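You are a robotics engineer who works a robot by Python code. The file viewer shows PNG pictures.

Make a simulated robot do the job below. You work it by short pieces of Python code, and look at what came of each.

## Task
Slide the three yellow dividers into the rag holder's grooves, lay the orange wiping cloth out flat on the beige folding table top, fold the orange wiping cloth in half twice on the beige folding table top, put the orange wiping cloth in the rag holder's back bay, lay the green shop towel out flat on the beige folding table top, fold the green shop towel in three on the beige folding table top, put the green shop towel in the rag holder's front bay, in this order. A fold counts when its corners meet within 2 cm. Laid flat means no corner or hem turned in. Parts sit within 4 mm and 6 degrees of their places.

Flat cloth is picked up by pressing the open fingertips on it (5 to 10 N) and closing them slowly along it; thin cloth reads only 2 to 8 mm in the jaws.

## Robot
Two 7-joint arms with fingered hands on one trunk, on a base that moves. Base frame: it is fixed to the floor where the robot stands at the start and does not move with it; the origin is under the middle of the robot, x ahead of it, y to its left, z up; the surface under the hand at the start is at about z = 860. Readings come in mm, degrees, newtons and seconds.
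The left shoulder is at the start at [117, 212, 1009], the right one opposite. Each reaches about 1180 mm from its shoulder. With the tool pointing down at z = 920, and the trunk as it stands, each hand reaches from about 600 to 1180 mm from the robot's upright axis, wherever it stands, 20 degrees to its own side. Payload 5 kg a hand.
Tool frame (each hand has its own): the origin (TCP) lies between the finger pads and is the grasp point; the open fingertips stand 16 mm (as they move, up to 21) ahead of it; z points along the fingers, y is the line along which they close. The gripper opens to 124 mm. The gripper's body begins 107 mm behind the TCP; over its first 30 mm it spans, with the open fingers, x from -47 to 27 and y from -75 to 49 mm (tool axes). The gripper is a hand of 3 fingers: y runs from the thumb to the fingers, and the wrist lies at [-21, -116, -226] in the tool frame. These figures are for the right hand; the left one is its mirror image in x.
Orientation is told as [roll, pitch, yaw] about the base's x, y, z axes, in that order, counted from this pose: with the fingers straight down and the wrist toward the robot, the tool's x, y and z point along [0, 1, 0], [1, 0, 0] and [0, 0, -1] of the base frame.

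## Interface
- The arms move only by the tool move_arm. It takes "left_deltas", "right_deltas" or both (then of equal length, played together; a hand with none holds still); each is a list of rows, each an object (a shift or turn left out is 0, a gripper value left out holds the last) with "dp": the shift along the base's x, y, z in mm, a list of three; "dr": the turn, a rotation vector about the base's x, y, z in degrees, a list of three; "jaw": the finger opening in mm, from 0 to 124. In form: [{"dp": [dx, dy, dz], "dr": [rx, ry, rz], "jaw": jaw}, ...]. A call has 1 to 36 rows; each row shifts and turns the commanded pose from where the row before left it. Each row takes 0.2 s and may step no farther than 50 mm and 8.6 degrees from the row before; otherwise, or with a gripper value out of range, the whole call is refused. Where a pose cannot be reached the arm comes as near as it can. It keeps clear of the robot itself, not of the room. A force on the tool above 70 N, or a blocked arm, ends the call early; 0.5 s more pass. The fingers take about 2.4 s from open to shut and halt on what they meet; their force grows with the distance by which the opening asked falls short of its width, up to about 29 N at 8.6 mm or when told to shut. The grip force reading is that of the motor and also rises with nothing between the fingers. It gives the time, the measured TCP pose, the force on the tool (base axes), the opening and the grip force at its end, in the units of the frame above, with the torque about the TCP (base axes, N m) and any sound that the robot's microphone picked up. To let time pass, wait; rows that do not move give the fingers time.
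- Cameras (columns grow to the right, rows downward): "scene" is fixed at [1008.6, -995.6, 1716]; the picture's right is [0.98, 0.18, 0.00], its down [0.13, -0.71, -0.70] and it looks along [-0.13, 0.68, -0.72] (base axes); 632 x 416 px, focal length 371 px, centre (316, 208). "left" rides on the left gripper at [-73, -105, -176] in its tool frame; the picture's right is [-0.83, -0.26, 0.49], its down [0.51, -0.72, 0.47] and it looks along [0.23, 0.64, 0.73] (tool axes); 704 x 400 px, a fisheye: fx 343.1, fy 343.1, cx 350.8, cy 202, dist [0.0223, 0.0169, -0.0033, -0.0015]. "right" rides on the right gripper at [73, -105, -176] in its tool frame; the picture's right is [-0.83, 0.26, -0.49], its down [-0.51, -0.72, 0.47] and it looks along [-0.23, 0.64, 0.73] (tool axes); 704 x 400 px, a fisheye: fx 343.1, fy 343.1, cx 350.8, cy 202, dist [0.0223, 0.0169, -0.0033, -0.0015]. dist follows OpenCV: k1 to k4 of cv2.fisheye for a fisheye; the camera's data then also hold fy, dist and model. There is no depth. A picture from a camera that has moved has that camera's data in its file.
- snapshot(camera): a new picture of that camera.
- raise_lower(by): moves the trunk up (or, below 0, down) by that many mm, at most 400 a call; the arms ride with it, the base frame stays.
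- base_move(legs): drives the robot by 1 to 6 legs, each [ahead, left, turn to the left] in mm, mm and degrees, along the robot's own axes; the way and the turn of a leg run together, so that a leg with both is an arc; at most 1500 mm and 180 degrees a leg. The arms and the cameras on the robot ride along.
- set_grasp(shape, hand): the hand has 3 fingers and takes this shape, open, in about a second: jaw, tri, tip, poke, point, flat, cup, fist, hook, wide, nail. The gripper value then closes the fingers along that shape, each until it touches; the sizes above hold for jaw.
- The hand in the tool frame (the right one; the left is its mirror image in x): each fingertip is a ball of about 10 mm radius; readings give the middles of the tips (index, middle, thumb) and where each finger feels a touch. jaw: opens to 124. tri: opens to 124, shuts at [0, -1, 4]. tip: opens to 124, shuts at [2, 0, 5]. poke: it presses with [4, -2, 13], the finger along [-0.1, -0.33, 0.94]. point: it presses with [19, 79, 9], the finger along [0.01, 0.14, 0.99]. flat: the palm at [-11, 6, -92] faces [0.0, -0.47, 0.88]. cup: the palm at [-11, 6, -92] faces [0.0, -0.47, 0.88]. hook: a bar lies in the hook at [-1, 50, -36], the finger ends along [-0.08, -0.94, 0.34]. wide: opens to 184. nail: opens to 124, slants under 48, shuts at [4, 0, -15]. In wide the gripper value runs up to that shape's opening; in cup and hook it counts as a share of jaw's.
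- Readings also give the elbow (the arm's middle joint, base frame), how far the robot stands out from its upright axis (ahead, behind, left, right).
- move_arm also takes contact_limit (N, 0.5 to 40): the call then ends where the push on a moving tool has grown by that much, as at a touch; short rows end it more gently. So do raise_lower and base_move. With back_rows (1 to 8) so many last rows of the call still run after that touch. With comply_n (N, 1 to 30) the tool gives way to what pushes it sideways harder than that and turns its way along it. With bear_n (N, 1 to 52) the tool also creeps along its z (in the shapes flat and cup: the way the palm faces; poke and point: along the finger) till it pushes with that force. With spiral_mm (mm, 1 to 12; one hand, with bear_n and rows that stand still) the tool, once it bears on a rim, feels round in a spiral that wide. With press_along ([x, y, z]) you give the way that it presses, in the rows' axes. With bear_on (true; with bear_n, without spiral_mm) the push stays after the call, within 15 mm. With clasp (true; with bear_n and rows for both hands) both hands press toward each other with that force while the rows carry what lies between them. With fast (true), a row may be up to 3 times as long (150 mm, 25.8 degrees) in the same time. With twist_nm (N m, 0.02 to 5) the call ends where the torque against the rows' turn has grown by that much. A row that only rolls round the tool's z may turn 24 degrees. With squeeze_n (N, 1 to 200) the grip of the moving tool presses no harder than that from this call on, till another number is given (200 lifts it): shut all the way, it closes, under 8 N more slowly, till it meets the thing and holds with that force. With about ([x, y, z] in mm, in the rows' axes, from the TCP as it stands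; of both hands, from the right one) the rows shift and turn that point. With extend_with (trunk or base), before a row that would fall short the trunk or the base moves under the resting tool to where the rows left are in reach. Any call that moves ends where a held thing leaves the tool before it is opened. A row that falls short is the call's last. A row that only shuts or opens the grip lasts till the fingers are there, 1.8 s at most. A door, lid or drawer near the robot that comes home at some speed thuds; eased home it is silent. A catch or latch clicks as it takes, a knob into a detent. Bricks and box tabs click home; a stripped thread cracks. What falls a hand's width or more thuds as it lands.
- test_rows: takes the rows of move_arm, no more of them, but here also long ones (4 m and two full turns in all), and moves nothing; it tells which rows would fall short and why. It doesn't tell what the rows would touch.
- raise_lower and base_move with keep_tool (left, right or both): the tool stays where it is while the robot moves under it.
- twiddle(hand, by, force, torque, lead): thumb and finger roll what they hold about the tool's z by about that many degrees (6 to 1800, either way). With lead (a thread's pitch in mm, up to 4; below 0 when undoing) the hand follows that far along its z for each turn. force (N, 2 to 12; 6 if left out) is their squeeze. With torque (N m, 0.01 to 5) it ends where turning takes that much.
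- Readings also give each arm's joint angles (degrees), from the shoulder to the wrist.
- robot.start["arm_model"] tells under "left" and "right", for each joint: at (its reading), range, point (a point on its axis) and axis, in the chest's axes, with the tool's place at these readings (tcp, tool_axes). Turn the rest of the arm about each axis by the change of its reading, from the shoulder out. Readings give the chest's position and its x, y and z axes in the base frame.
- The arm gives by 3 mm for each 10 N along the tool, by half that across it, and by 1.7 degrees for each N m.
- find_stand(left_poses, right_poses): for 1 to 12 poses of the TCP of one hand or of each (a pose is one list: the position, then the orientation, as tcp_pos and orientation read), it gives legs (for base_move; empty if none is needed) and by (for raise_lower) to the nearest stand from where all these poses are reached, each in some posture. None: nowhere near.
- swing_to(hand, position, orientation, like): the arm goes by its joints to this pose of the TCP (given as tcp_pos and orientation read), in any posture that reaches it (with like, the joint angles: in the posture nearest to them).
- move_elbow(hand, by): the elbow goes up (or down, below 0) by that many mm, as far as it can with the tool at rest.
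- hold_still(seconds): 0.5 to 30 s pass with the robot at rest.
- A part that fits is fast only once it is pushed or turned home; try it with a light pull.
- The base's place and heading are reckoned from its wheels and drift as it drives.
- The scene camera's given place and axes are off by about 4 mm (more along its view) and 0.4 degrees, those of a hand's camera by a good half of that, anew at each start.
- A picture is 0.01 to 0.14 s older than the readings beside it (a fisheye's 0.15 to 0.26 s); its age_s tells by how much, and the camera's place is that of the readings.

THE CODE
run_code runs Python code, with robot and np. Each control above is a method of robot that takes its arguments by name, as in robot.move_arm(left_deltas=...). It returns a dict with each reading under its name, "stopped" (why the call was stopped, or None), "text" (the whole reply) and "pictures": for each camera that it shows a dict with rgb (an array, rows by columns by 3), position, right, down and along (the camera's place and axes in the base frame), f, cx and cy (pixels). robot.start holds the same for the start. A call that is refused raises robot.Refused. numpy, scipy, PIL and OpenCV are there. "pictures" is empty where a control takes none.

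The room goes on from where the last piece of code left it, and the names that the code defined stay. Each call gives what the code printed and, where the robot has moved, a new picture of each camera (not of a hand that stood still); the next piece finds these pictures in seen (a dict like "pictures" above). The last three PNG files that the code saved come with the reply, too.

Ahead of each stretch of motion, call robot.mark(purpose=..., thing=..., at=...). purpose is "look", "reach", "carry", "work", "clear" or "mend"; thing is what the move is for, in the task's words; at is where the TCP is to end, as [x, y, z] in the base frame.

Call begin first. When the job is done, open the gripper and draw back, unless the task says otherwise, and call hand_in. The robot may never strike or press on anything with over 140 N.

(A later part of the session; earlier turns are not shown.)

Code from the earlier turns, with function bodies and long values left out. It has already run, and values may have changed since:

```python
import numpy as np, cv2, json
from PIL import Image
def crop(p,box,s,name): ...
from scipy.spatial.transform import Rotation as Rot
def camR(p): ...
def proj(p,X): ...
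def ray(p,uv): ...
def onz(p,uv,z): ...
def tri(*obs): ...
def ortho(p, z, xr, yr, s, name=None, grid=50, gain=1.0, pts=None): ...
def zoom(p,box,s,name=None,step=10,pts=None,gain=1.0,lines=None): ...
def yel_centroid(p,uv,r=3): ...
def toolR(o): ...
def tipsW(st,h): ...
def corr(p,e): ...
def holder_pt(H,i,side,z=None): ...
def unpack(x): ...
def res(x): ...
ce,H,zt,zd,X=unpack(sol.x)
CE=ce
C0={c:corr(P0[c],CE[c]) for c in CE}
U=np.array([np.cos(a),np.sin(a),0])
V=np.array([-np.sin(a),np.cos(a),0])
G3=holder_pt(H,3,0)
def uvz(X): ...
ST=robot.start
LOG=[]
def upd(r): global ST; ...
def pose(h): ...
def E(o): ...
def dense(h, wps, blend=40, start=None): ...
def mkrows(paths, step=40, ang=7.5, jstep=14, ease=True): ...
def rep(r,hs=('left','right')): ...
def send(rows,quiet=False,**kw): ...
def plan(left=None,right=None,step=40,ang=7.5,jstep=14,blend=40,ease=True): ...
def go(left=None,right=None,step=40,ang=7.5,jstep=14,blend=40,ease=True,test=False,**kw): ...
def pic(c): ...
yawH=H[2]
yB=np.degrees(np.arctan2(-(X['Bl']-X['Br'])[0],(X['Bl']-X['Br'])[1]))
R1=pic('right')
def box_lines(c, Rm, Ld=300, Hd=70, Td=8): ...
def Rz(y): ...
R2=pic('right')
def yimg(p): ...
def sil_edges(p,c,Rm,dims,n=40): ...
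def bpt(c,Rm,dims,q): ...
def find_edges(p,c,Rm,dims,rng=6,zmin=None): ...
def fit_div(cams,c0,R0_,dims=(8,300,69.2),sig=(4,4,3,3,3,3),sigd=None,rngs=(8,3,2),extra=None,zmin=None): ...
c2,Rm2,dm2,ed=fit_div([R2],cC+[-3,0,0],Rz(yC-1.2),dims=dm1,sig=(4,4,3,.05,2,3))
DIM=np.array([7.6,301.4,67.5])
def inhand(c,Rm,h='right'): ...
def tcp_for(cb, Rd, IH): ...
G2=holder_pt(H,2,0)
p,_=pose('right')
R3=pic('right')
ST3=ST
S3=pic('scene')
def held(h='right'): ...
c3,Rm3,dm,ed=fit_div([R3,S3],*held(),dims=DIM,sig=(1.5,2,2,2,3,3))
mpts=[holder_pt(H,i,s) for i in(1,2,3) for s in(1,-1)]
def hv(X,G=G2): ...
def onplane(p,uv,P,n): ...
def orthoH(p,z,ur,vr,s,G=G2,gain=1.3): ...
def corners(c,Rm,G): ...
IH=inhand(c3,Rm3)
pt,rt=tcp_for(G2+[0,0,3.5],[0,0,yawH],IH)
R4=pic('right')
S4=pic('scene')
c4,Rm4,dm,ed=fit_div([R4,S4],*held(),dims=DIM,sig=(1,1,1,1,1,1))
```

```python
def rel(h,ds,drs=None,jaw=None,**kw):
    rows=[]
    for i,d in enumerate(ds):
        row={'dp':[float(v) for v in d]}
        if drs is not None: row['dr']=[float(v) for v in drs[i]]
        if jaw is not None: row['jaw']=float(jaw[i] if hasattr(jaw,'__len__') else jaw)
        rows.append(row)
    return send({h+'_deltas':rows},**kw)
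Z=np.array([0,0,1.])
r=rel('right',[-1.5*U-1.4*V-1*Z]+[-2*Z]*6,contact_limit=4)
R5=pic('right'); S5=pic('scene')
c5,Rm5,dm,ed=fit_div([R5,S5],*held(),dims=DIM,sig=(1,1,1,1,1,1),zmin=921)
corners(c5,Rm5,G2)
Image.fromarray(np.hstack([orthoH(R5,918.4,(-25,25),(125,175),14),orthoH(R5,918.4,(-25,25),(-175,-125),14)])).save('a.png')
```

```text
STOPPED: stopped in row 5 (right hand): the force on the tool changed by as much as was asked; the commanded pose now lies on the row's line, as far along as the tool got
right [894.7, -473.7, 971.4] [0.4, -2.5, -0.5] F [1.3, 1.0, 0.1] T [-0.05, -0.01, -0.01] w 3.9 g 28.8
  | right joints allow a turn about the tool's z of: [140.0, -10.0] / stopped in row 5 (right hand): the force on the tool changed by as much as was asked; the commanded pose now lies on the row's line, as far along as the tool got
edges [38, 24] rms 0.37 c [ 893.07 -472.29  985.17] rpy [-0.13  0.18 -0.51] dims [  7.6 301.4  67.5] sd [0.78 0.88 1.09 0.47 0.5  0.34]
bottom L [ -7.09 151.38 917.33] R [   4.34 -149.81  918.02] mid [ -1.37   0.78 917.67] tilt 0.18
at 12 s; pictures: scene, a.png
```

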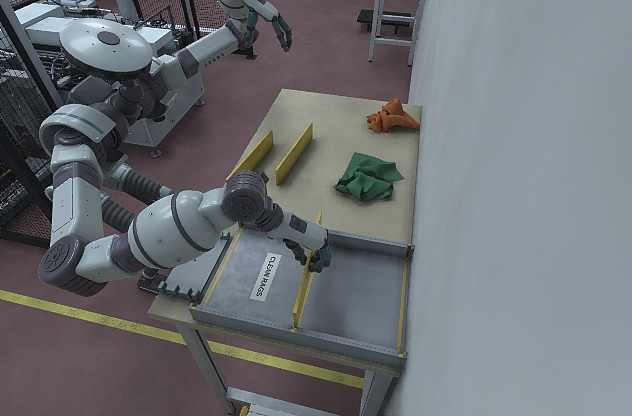

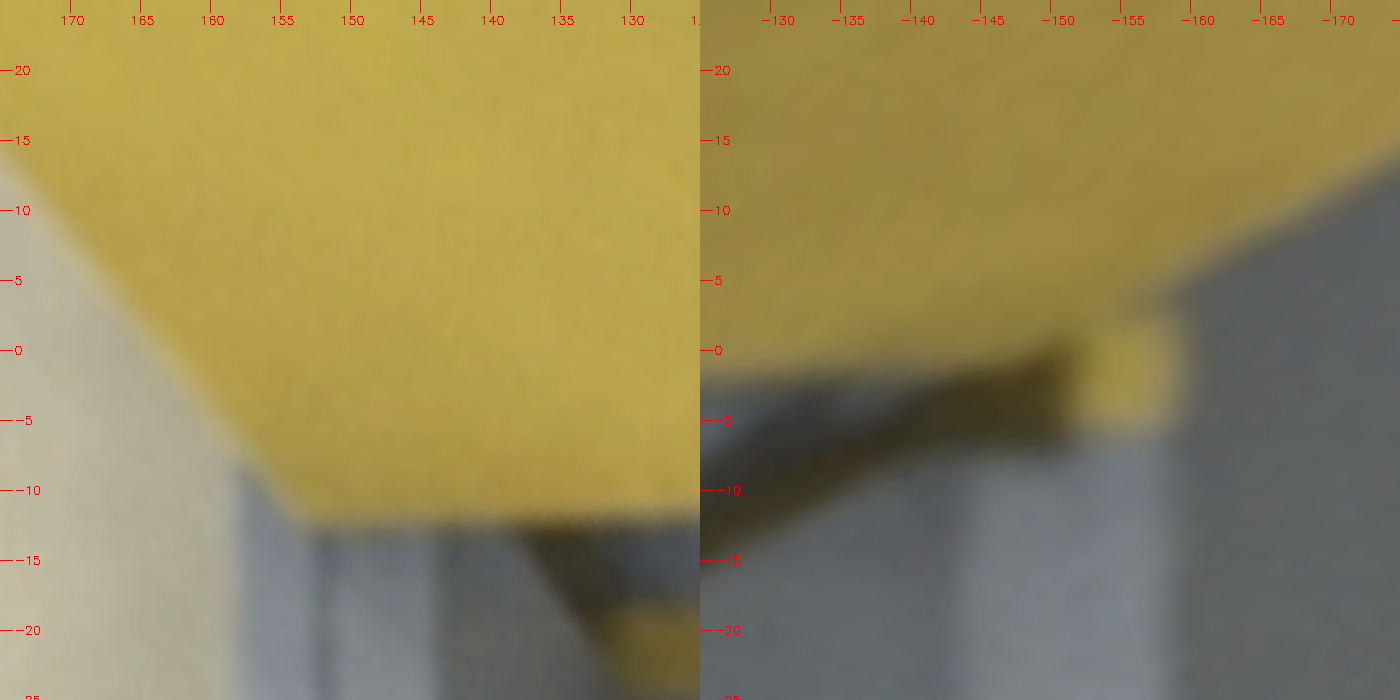

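```python
for r in LOG[-5:]: print(r['clock'],r['right_fingertips'],r.get('right_touch'),r['right_width'],r['right_grasp_force'])
for i in range(3):
    r=robot.snapshot(camera='right'); print(r['clock'],r['right_tcp_pos'],r['right_orientation'],r['right_fingertips'],r['right_force'],r['pictures']['right']['age_s'])
    Rk=corr(r['pictures']['right'],CE['right']); upd(r)
    c6,Rm6,dm,ed=fit_div([Rk],*held(),dims=DIM,sig=(1,1,1,1,1,3),rngs=(12,6,3,2))
    corners(c6,Rm6,G2)
zoom(Rk,(60,60,600,400),2.8,'a.png',lines=[proj(Rk,l) for l in box_lines(c6,Rm6,dm[1],dm[2],dm[0])],pts=proj(Rk,mpts),step=50,gain=1.2)
```

```text
3.6 [[8.0, 19.4, 3.6], [-14.8, 23.5, 3.6], [-0.9, -21.2, 3.9]] None 28.7 9.5
5.3 [[6.3, 10.9, 2.5], [-15.2, 10.8, 4.1], [0.7, -11.1, 3.4]] [[5.7, 4.1, 3.7], [-15.6, 3.0, 3.6], [-1.2, -4.3, 3.0]] 4.7 29.5
9.1 [[6.8, 11.5, 3.9], [-16.1, 9.4, 5.2], [0.7, -11.1, 3.4]] [[7.0, 4.1, 4.7], [-15.9, 3.1, 3.9], [-1.2, -3.9, 2.7]] 3.8 29.2
10.2 [[9.6, 10.0, 4.9], [-15.9, 11.0, 5.0], [0.0, -11.9, 2.9]] [[9.7, 4.4, 4.0], [-16.4, 4.2, 3.8], [0.2, -3.8, 3.1]] 3.8 29.6
11.7 [[9.6, 10.0, 4.9], [-15.9, 11.0, 5.0], [1.1, -12.0, 2.4]] [[10.5, 4.4, 3.9], [-16.2, 3.5, 4.0], [0.7, -3.8, 2.9]] 3.9 28.8
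Traceback (most recent call last):
  File "code17", line 4, in <module>
    r=robot.snapshot(camera='right'); print(r['clock'],r['right_tcp_pos'],r['right_orientation'],r['right_fingertips'],r['right_force'],r['pictures']['right']['age_s'])
                                            ~^^^^^^^^^
KeyError: 'clock'
at 12 s; pictures: none, as the robot has not moved
```

```python
print(r.keys(), r['text'])
Rk=pic('right')
c6,Rm6,dm,ed=fit_div([Rk],*held(),dims=DIM,sig=(1,1,1,1,1,3),rngs=(12,6,3,2))
corners(c6,Rm6,G2)
zoom(Rk,(60,60,600,400),2.8,'a.png',lines=[proj(Rk,l) for l in box_lines(c6,Rm6,dm[1],dm[2],dm[0])],pts=proj(Rk,mpts),step=50,gain=1.2)
Image.fromarray(np.dstack([R4['rgb'][...,1],Rk['rgb'][...,1],R5['rgb'][...,1]])).crop((100,80,560,400)).resize((1380,960),Image.BICUBIC).save('b.png')
```

```text
dict_keys(['stopped', 'text', 'taken', 'pictures']) taken
edges [78] rms 0.4 c [ 892.21 -470.74  986.43] rpy [ 0.05  0.9  -0.38] dims [  7.6 301.4  67.5] sd [0.23 0.54 0.33 0.23 0.14 0.15]
bottom L [ -9.2  153.05 919.06] R [   2.87 -148.11  918.81] mid [ -3.16   2.47 918.93] tilt 0.9
at 12 s; pictures: a.png, b.png
```

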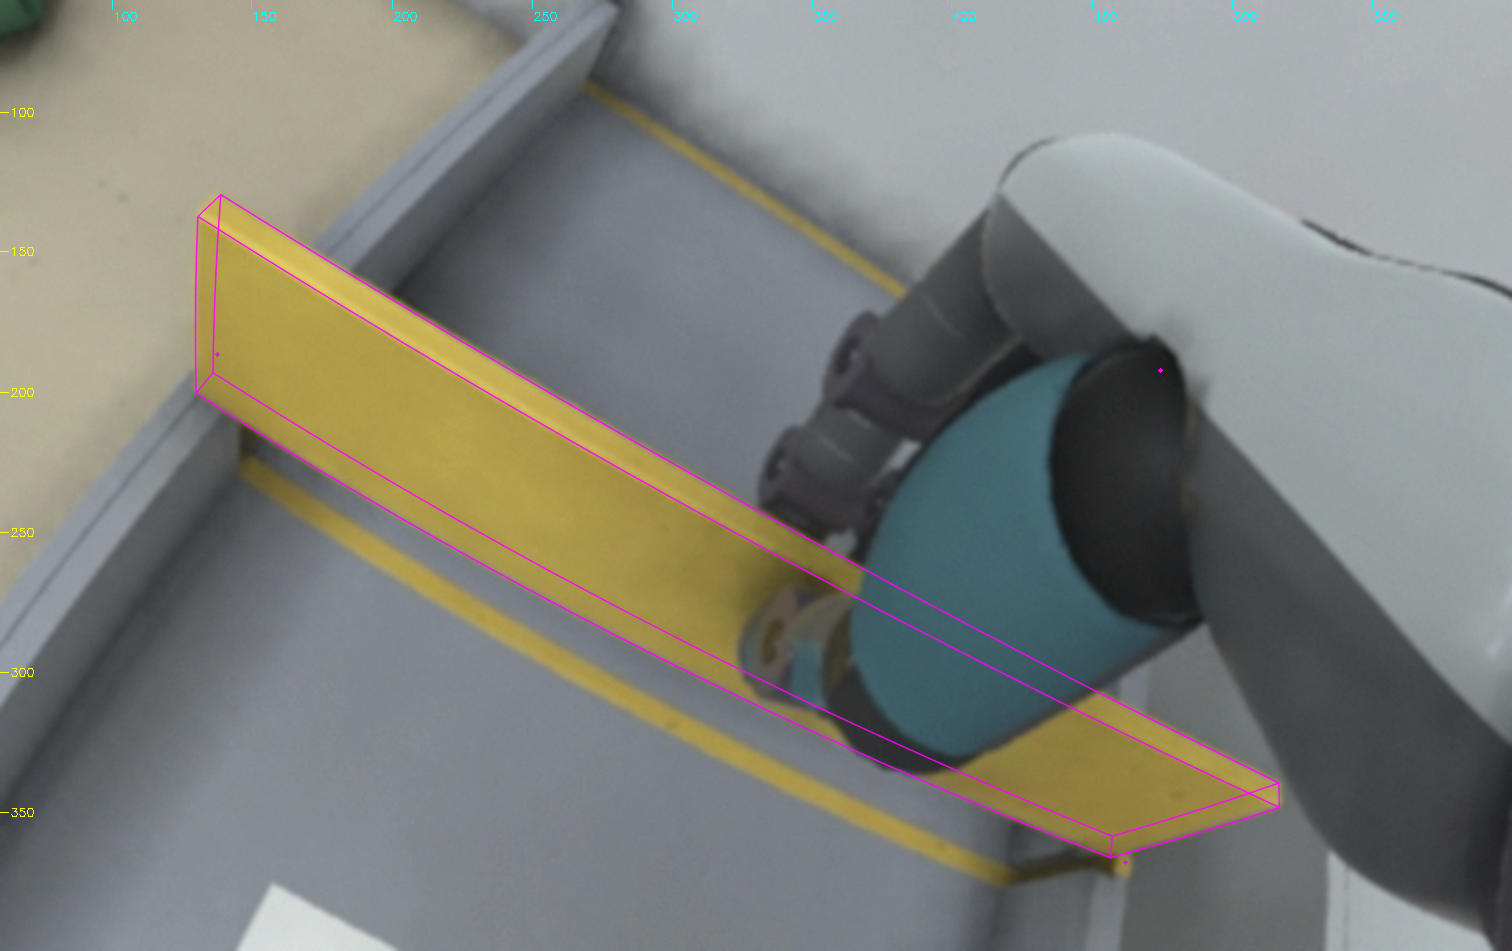

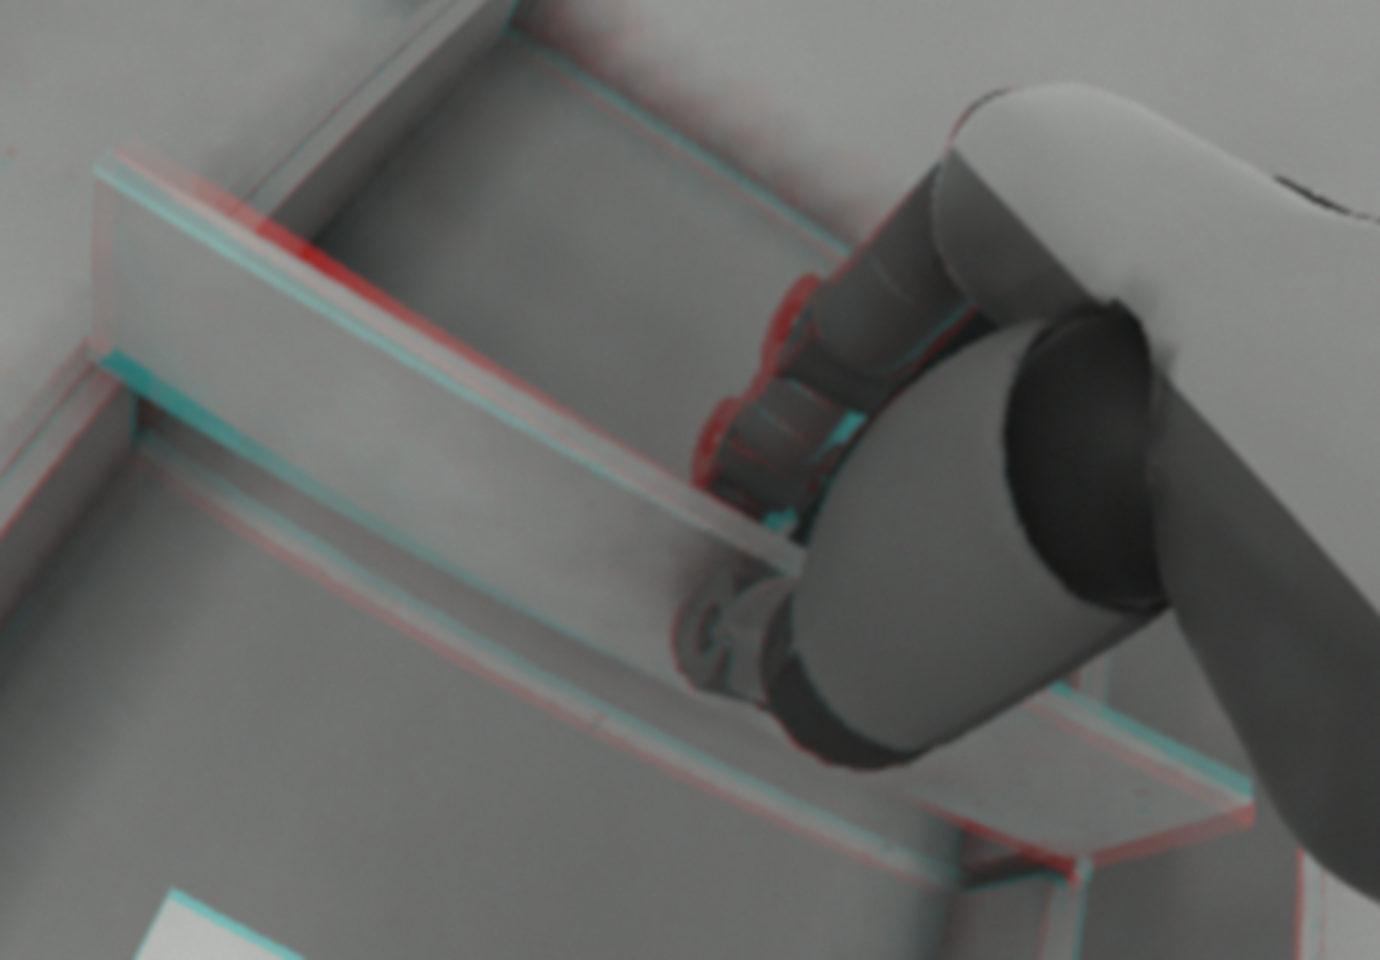

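```python
IH=inhand(c6,Rm6)
r=rel('right',[2.5*Z, 0.55*U-1.35*V, 0.55*U-1.35*V,0*Z],drs=[[0,0,0],[0,0,-1.12],[0,0,-1.12],[0,0,0]])
def look(G,zmin=None,name='a.png'):
    global IH
    Rk=pic('right')
    c,Rm,dm,ed=fit_div([Rk],*held(),dims=DIM,sig=(1,1,1,1,1,3),rngs=(10,5,3,2),zmin=zmin)
    corners(c,Rm,G); IH=inhand(c,Rm); print(ST['right_fingertips'])
    Image.fromarray(np.hstack([orthoH(Rk,918.4,(-25,25),(125,175),14,G),orthoH(Rk,918.4,(-25,25),(-175,-125),14,G)])).save(name)
    return Rk,c,Rm
Rk,c,Rm=look(G2)
```

```text
right [896.4, -477.6, 974.5] [0.9, -2.2, -2.5] F [-0.1, 0.9, -1.4] T [-0.04, -0.02, 0.0] w 3.6 g 29.1
  | right joints allow a turn about the tool's z of: [140.0, -10.0]
edges [78] rms 0.29 c [ 893.35 -473.75  990.06] rpy [ 1.16  0.91 -2.39] dims [  7.6 301.4  67.5] sd [0.25 0.51 0.32 0.22 0.14 0.14]
bottom L [ -2.6  151.54 925.64] R [  -1.2  -149.8   919.54] mid [ -1.9    0.87 922.59] tilt 0.91
[[10.3, 10.2, 4.0], [-15.9, 11.0, 5.0], [1.1, -12.0, 2.4]]
at 13 s; pictures: scene, right, a.png
```

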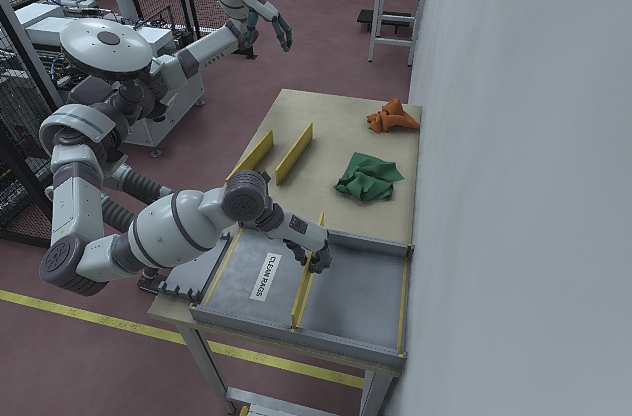

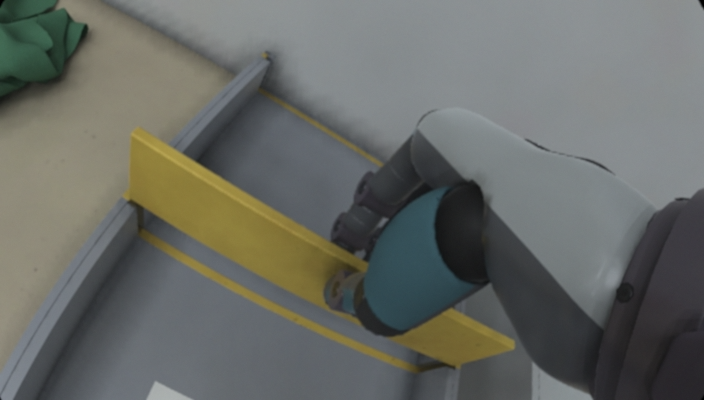

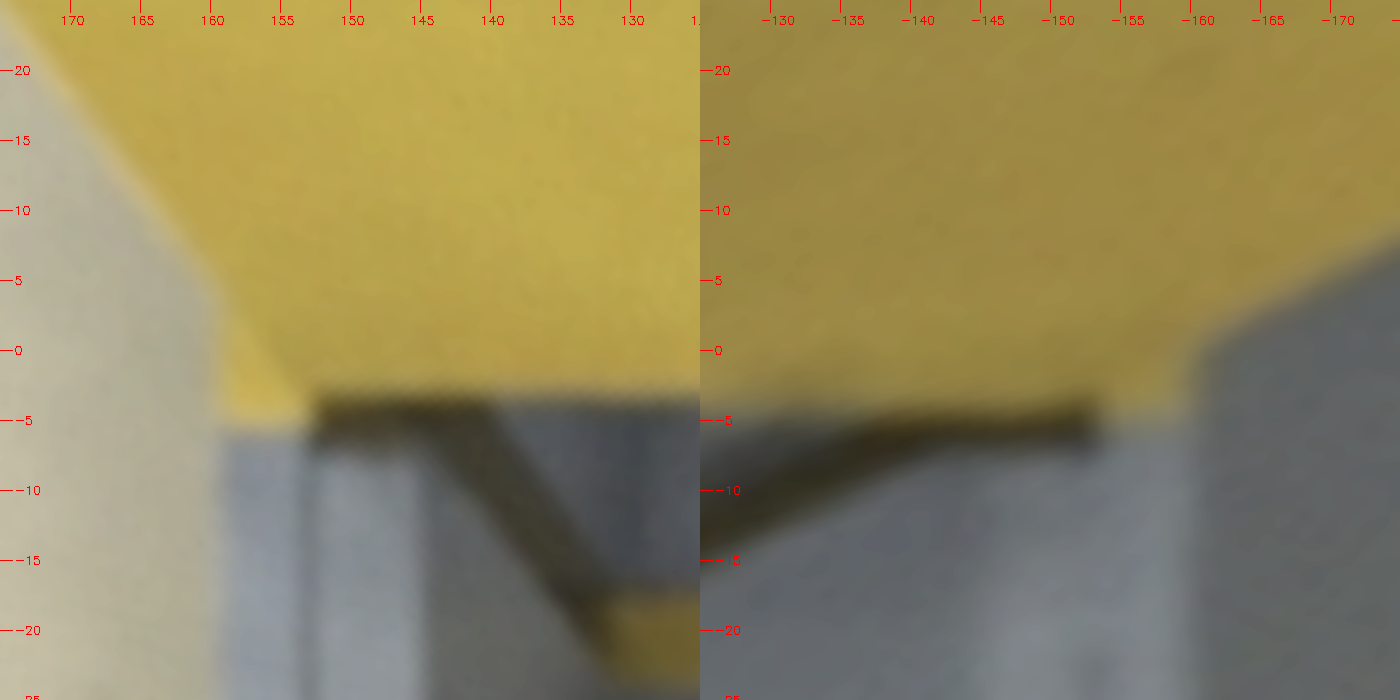

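```python
r=rel('right',[0.3*U-0.3*V-0.5*Z]+[-2*Z]*4+[-4*Z]*2,drs=[[-1,0,-0.25]]+[[0,0,0]]*6,contact_limit=6)
Rk,c,Rm=look(G2,zmin=921)
```

```text
right [896.0, -477.0, 959.8] [-0.1, -2.6, -2.9] F [0.0, -0.1, -1.3] T [-0.01, 0.0, -0.03] w 3.6 g 28.3
  | right joints allow a turn about the tool's z of: [140.0, -10.0]
edges [41] rms 0.42 c [ 894.36 -473.85  973.6 ] rpy [ 0.09 -0.6  -2.88] dims [  7.6 301.4  67.5] sd [0.39 0.83 0.5  0.37 0.49 0.26]
bottom L [  1.42 150.26 906.35] R [   0.37 -151.14  905.86] mid [  0.9   -0.44 906.1 ] tilt -0.6
[[10.3, 10.2, 4.0], [-15.9, 11.0, 5.0], [1.1, -12.0, 2.4]]
at 15 s; pictures: scene, right, a.png
```

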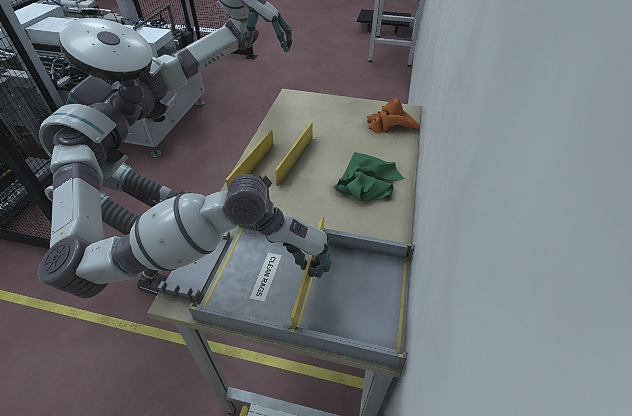

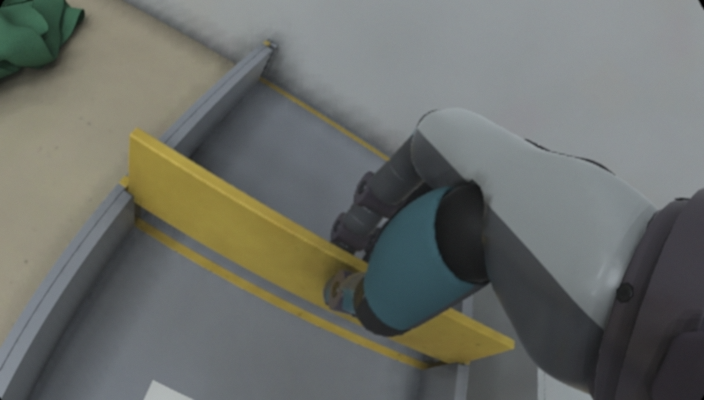

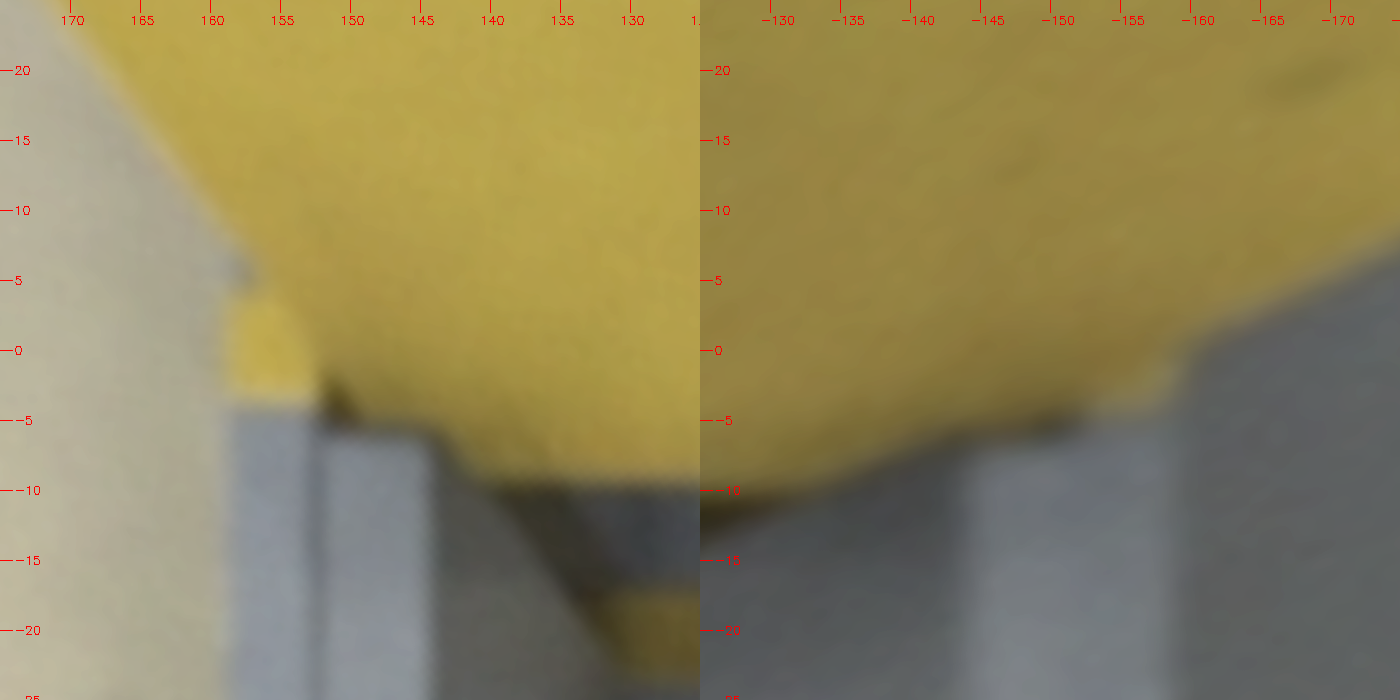

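```python
robot.mark(purpose='work',thing='yellow divider',at=[896,-477,922])
r=rel('right',[-5*Z]*6+[-3*Z]*6,contact_limit=12)
Rk,c,Rm=look(G2,zmin=921)
zoom(Rk,(60,60,600,400),2.8,'b.png',step=50,gain=1.2)
```

```text
STOPPED: stopped in row 12 (right hand): the force on the tool changed by as much as was asked; the commanded pose now lies on the row's line, as far along as the tool got
right [896.2, -476.8, 921.0] [0.0, -2.8, -2.5] F [1.8, 2.1, 1.2] T [-0.01, 0.03, 0.09] w 3.6 g 29.3
  | right joints allow a turn about the tool's z of: [150.0, -10.0] / stopped in row 12 (right hand): the force on the tool changed by as much as was asked; the commanded pose now lies on the row's line, as far along as the tool got
edges [30] rms 0.53 c [ 892.7  -473.16  936.98] rpy [-0.89 -0.87 -3.34] dims [  7.6 301.4  67.5] sd [0.5  1.05 0.69 0.53 0.96 0.38]
bottom L [  1.3  149.68 867.15] R [  -2.26 -151.67  871.84] mid [ -0.48  -0.99 869.49] tilt -0.87
[[3.0, 9.5, 4.2], [-14.9, 10.3, 5.0], [-1.2, -12.6, 3.2]]
at 18 s; pictures: scene, right, a.png, b.png
```

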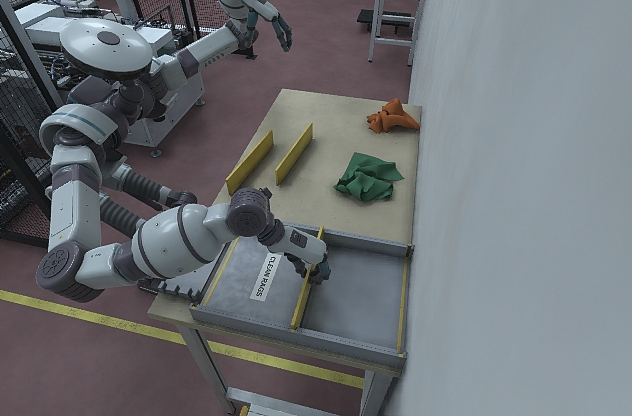

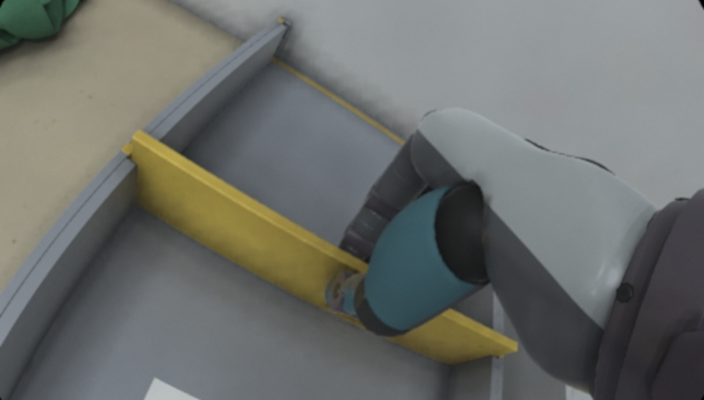

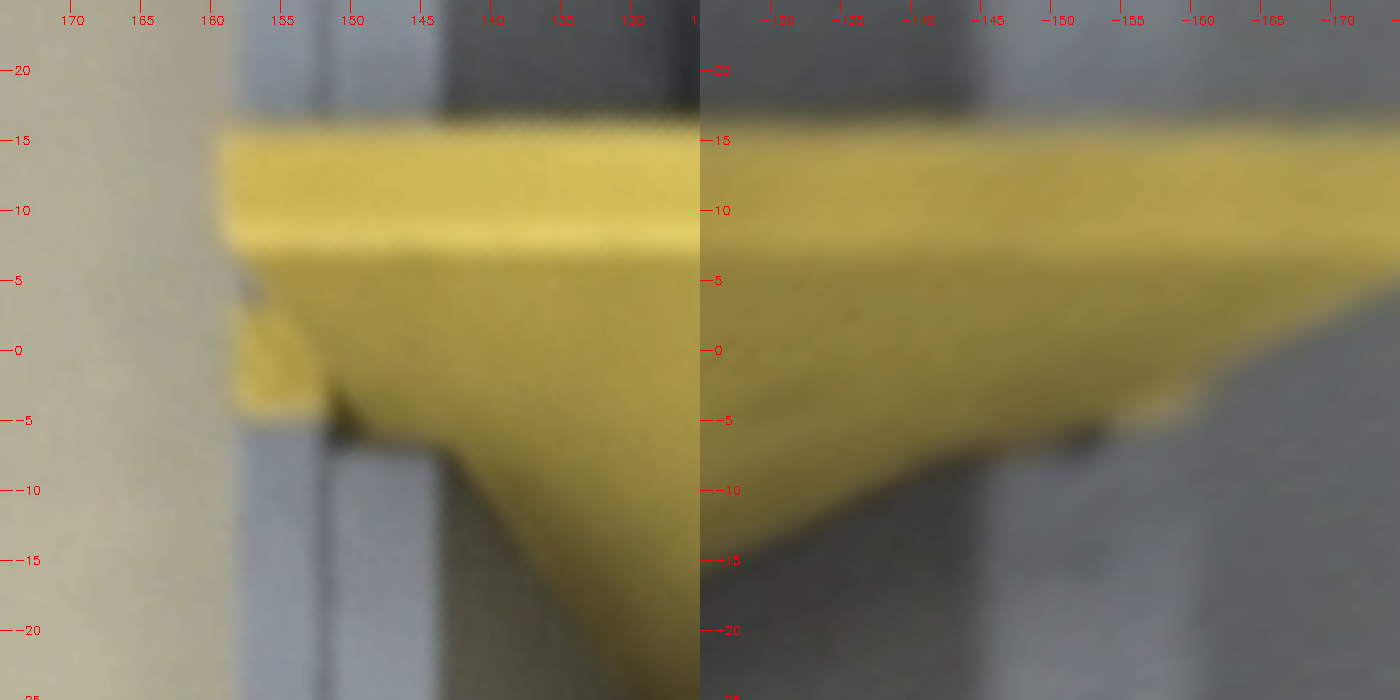

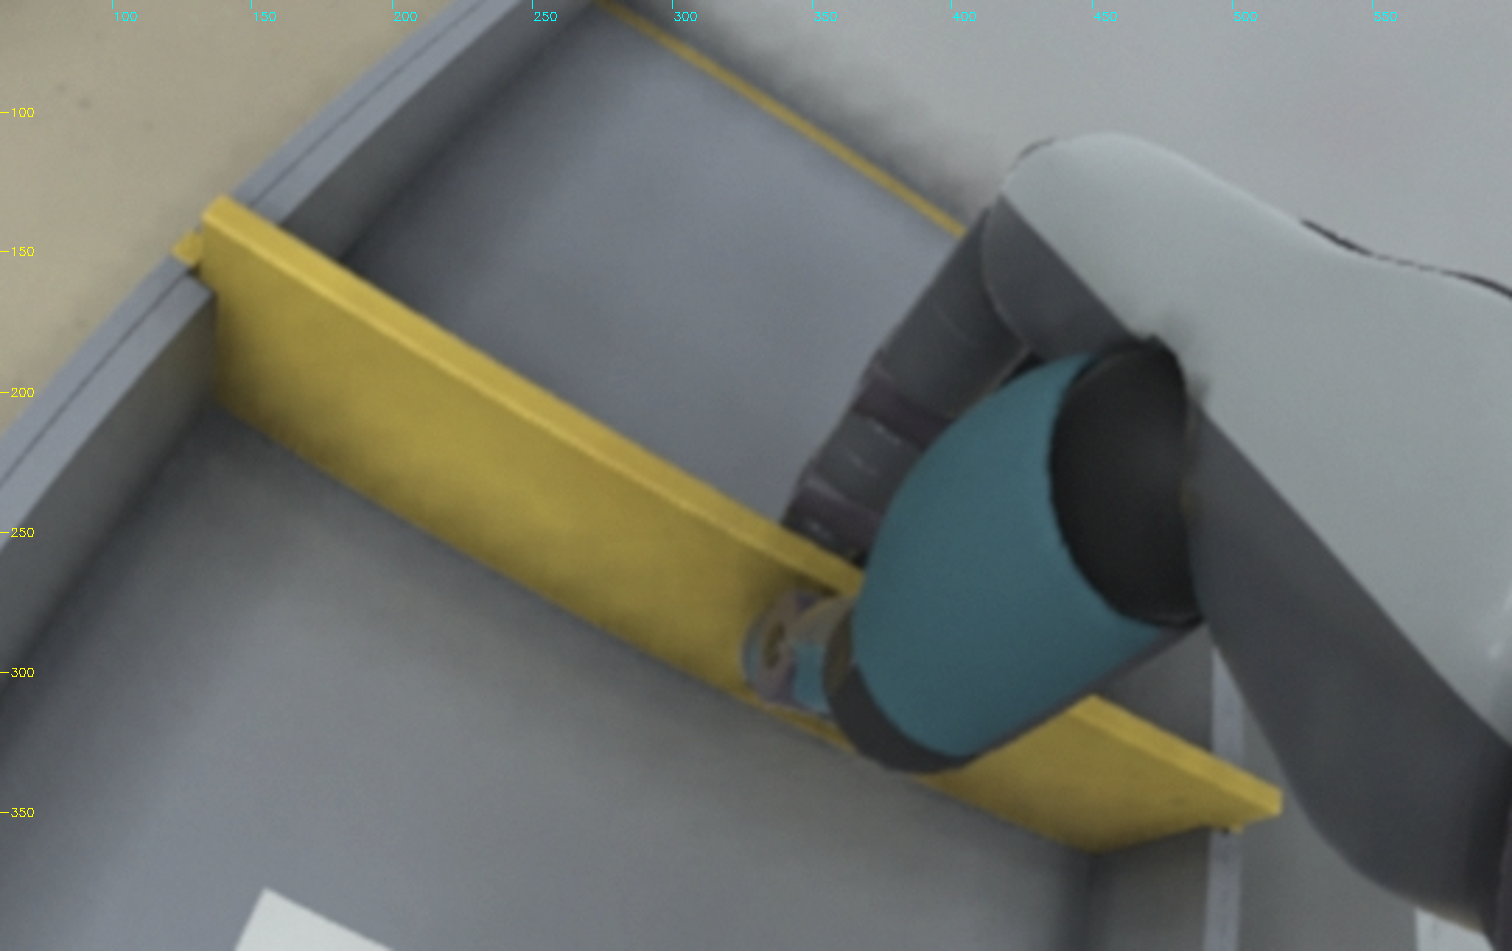

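```python
r=rel('right',[-2*Z]*3+[0*Z]*2)
r=rel('right',[2*Z]*5+[0*Z]*2)
```

```text
right [896.1, -476.6, 920.6] [-0.1, -2.6, -2.9] F [5.2, 1.9, 9.5] T [-0.01, -0.01, 0.08] w 3.6 g 28.2
  | right joints allow a turn about the tool's z of: [150.0, -10.0]
right [896.2, -476.6, 924.1] [0.1, -2.3, -3.0] F [0.2, 3.8, -0.8] T [0.01, 0.05, 0.05] w 3.4 g 28.7
  | right joints allow a turn about the tool's z of: [150.0, -10.0]
at 20 s; pictures: scene
```

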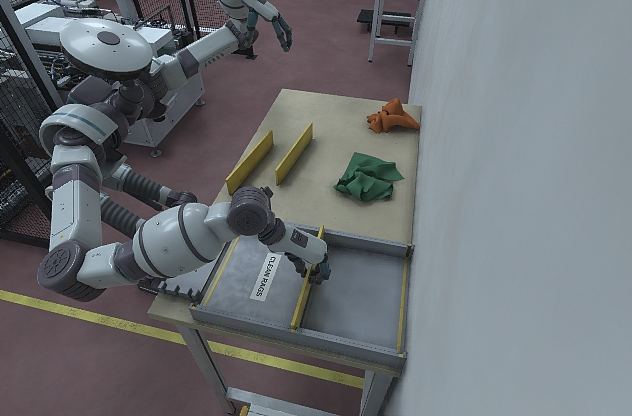

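```python
r=rel('right',[-3*Z]*5+[0*Z]*2)
print(r['right_fingertips'],r.get('right_touch'))
Rk,c,Rm=look(G2,zmin=921)
```

```text
right [896.5, -476.6, 921.8] [0.1, -2.8, -3.0] F [2.7, 0.7, 17.9] T [-0.01, -0.01, 0.04] w 3.7 g 29.1
  | right joints allow a turn about the tool's z of: [150.0, -10.0]
[[4.7, 10.2, 4.1], [-15.5, 9.8, 5.1], [-1.4, -12.0, 2.5]] [[5.0, 2.7, 4.2], [-15.7, 2.8, 4.2], [-0.8, -5.1, 3.3]]
edges [31] rms 0.22 c [ 893.16 -473.26  937.13] rpy [-0.46 -1.02 -3.05] dims [  7.6 301.4  67.5] sd [0.37 0.83 0.52 0.41 0.97 0.29]
bottom L [  1.16 150.13 868.44] R [  -0.84 -151.25  870.86] mid [  0.16  -0.56 869.65] tilt -1.02
[[4.7, 10.2, 4.1], [-15.5, 9.8, 5.1], [-1.4, -12.0, 2.5]]
at 22 s; pictures: scene, right, a.png
```

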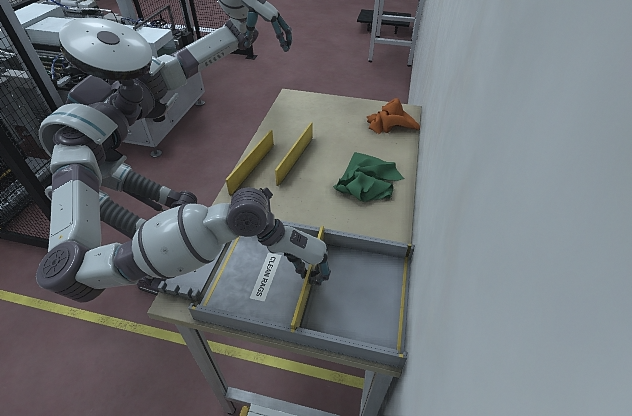

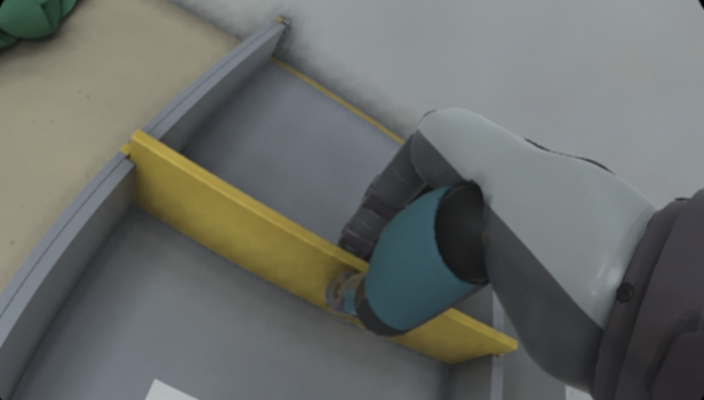

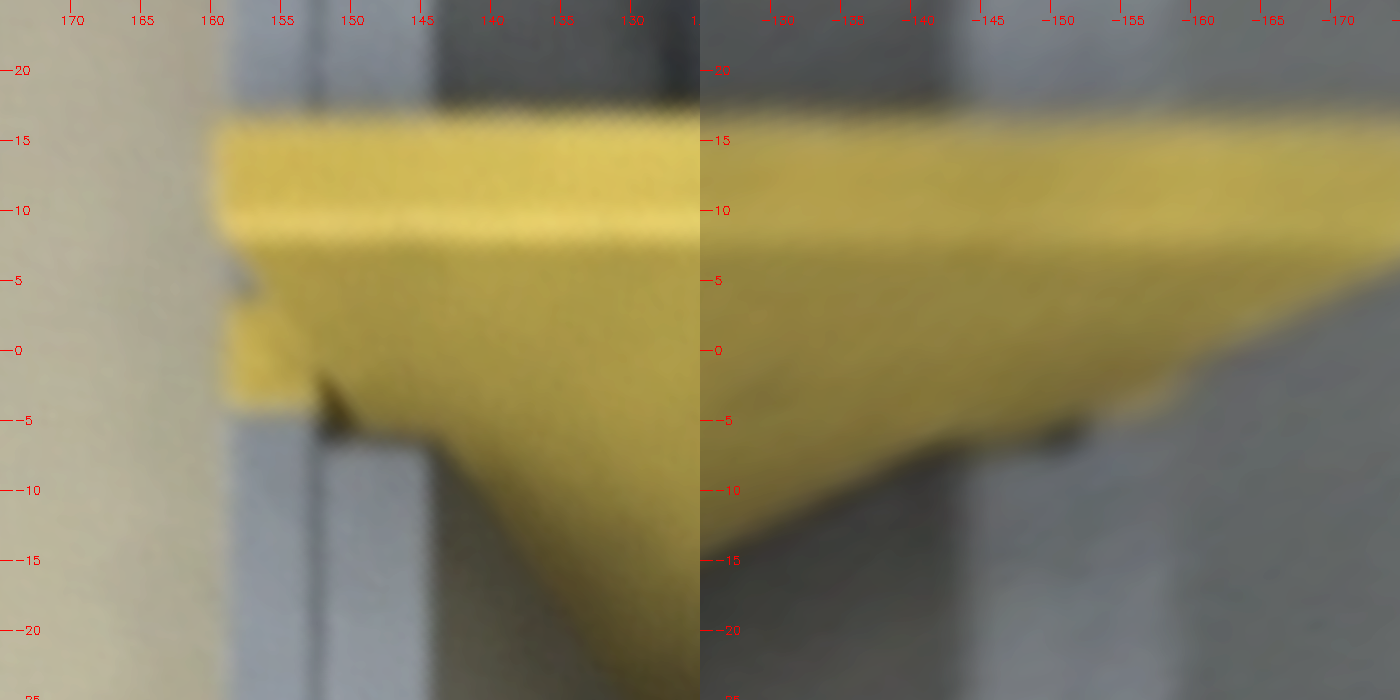

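```python
RK=Rk
def wallview(p,W,vr=(-200,900),zr=(940,1400),s=1):
    vs=vr[1]-(np.arange(int((vr[1]-vr[0])*s))+.5)/s; zs=zr[1]-(np.arange(int((zr[1]-zr[0])*s))+.5)/s
    Vv,Zz=np.meshgrid(vs,zs); Xw=np.array([G3[0],G3[1],0])+W*U+Vv[...,None]*V+Zz[...,None]*Z
    uv=proj(p,Xw).astype(np.float32); a=p['rgb'].astype(np.float32); g=a.mean(2)
    im=cv2.remap(g,uv[...,0]-.5,uv[...,1]-.5,cv2.INTER_LINEAR)
    m=np.ones(g.shape,np.uint8)
    if p.get('model'):
        poly=np.array([[330,240],[360,170],[415,105],[470,95],[704,180],[704,400],[300,400]])
        if p is C0['left']: poly=np.array([[704,0]])+poly*[-1,1]
        cv2.fillPoly(m,[poly.astype(np.int32)],0); m[:8]=0; m[:,:15]=0; m[:,-15:]=0
    mm=cv2.remap(m,uv[...,0],uv[...,1],cv2.INTER_NEAREST).astype(np.float32)
    def bl(x,sg): return cv2.GaussianBlur(x*mm,(0,0),sg)/(cv2.GaussianBlur(mm,(0,0),sg)+1e-6)
    hp=(bl(im,2)-bl(im,12))*cv2.erode(mm,np.ones((25,25)))
    return hp
views=[C0['right'],R1,R2,R3,RK,C0['left']]
ims=[wallview(p,15) for p in views]
Image.fromarray(np.clip(128+90*np.vstack([np.hstack(ims[0:2]),np.hstack(ims[2:4]),np.hstack(ims[4:6])]),0,255).astype(np.uint8)).resize((1540,966)).save('a.png')
for W in range(-5,60,4):
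    ims=[np.clip(wallview(p,W),-1.5,1.5) for p in views]; o=[]
    for i,j in [(0,1),(0,3),(1,3),(2,4),(0,4),(0,5),(1,5),(3,4)]:
        m=(ims[i]!=0)&(ims[j]!=0); o.append(np.corrcoef(ims[i][m],ims[j][m])[0,1] if m.sum()>500 else 0)
    print(W,np.round(o,3).tolist())
```

```text
-5 [0.259, 0.356, 0.0, 0.0, 0.0, -0.377, 0.0, 0.568]
-1 [0.326, 0.309, 0.0, 0.0, 0.0, -0.187, 0.0, 0.567]
3 [0.392, 0.409, 0.0, 0.0, 0.0, 0.0, 0.0, 0.576]
7 [0.445, 0.565, 0.0, 0.0, 0.0, 0.0, 0.0, 0.585]
11 [0.478, 0.64, 0.0, 0.0, 0.0, 0.0, 0.0, 0.592]
15 [0.492, 0.683, 0.0, 0.0, 0.0, 0.0, 0.0, 0.6]
19 [0.49, 0.667, 0.0, 0.0, 0.0, 0.0, 0.0, 0.603]
23 [0.47, 0.677, 0.0, 0.0, 0.0, 0.0, 0.0, 0.599]
27 [0.436, 0.635, 0.0, 0.0, 0.0, 0.0, 0.0, 0.592]
31 [0.383, 0.573, 0.0, 0.0, 0.0, 0.0, 0.0, 0.592]
35 [0.317, 0.451, 0.0, 0.0, 0.0, 0.0, 0.0, 0.587]
39 [0.25, 0.296, 0.0, 0.0, 0.0, 0.0, 0.0, 0.58]
43 [0.189, 0.173, -0.585, 0.0, 0.0, 0.0, 0.0, 0.571]
47 [0.143, 0.106, -0.544, 0.0, 0.0, 0.0, 0.0, 0.557]
51 [0.113, 0.071, -0.36, 0.0, 0.0, 0.0, 0.0, 0.536]
55 [0.092, 0.027, -0.252, 0.0, 0.0, 0.0, 0.0, 0.517]
59 [0.073, -0.021, -0.158, 0.0, 0.0, 0.0, 0.0, 0.488]
at 22 s; pictures: a.png
```

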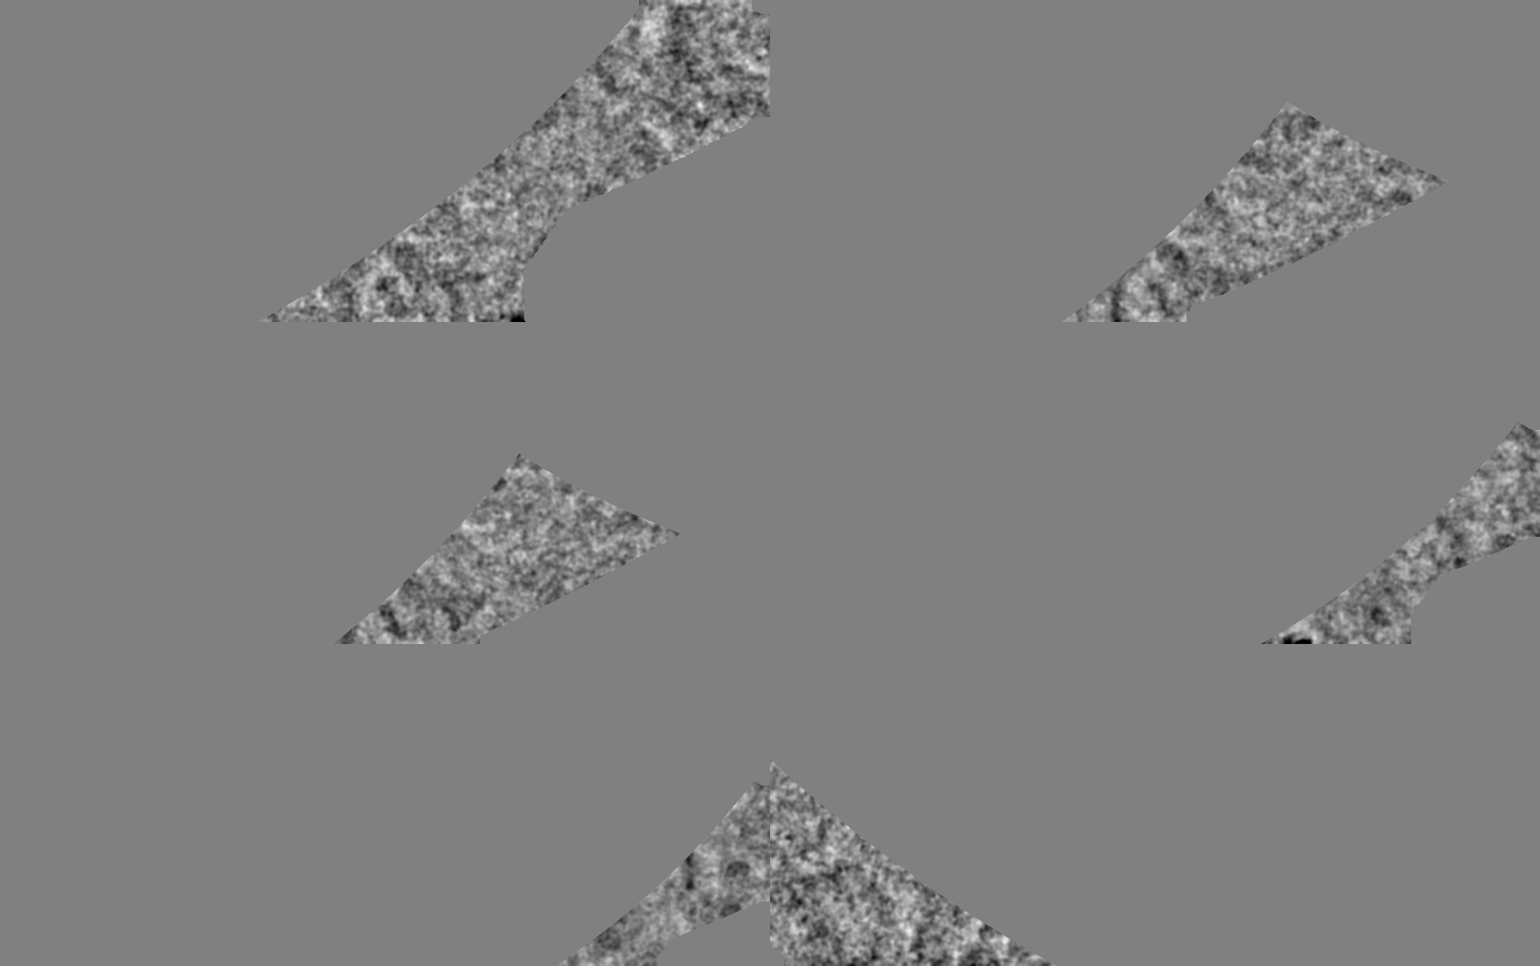

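```python
p3=np.array(ST3['right_tcp_pos']); R3t=toolR(ST3['right_orientation'])
for nm,uv in [('PIP',(332,259)),('PIP2',(330.3,265.5)),('DIP',(322,271.5)),('MCP',(329.7,233)),('tip',(312.5,269))]:
    Xw=onplane(S3,uv,p3+R3t@[-16,0,0],R3t[:,0]); print(nm,R3t.T@(Xw-p3))
def pz(p,r): return [float(v) for v in p]+[float(v) for v in E(r).as_euler('xyz',degrees=True)]
place=pz(G3-54*U+[0,0,53],[0,-2,yawH]); placeup=pz(G3-54*U+[0,0,90],[0,-2,yawH])
def push_ori(lean):
    return Rot.from_euler('z',yawH,degrees=True)*Rot.from_euler('y',-lean,degrees=True)*Rot.from_euler('z',-93.5,degrees=True)
push0=pz(G3-85*U+[0,0,6],push_ori(35)); push1=pz(G3-18*U+[0,0,3],push_ori(35))
print(place,push1)
for ps in ([place],[placeup],[push0,push1],[place,placeup,push0,push1,pz([740,38,914],[0,0,yB])]):
    r=robot.find_stand(right_poses=ps); print(r['text'] if isinstance(r,dict) else r)
go(right=[([896,-477,1000],None),(placeup[:3],placeup[3:]),(place[:3],None)],test=True)
go(right=[([896,-477,1030],None),(np.array(push0[:3])+[0,0,60],push0[3:]),(push0[:3],None),(push1[:3],None)],test=True)
print(ST['right_joint angles'],ST['stands out'])
```

```text
PIP [-16.    58.   -45.62]
PIP2 [-16.    53.98 -19.73]
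DIP [-16.    33.73   9.88]
MCP [ -16.     53.11 -134.29]
tip [-16.    10.6    6.21]
[1082.774356909355, -482.1155318458893, 971.3666283488012, 1.987846675914698e-16, -2.0000000000000027, -2.6782719982710246] [1118.735032924497, -483.79772699924604, 921.3666283488012, 34.94975756317151, 2.006679444693388, -95.54647737566418]
legs: [[150.0, -150.0, 0.0]]
by: 0.0
legs: [[150.0, -150.0, 0.0]]
by: 0.0
legs: [[150.0, 0.0, 0.0]]
by: 0.0
legs: [[150.0, -150.0, 0.0]]
by: 0.0
9 rows
right hand would fall short: row 7, 8 (row 7: joint 7 at its end (1 is at the shoulder); short by 22.0 mm and 0.0 degrees; another posture of the arm reaches the last pose; with extend_with the robot looks for a place from which the rows are in reach)
right fingertips at the last pose, as now bent (base frame): [[1093.0, -478.0, 956.0], [1092.0, -499.0, 955.0], [1071.0, -483.0, 956.0]]
20 rows
every row is in reach
right fingertips at the last pose, as now bent (base frame): [[1124.0, -495.0, 909.0], [1107.0, -493.0, 896.0], [1120.0, -473.0, 907.0]]
[121.6, 61.5, -61.2, 86.1, -112.4, 74.6, -155.4] [956.0, 305.0, 706.0, 701.0]
at 22 s; pictures: scene
```

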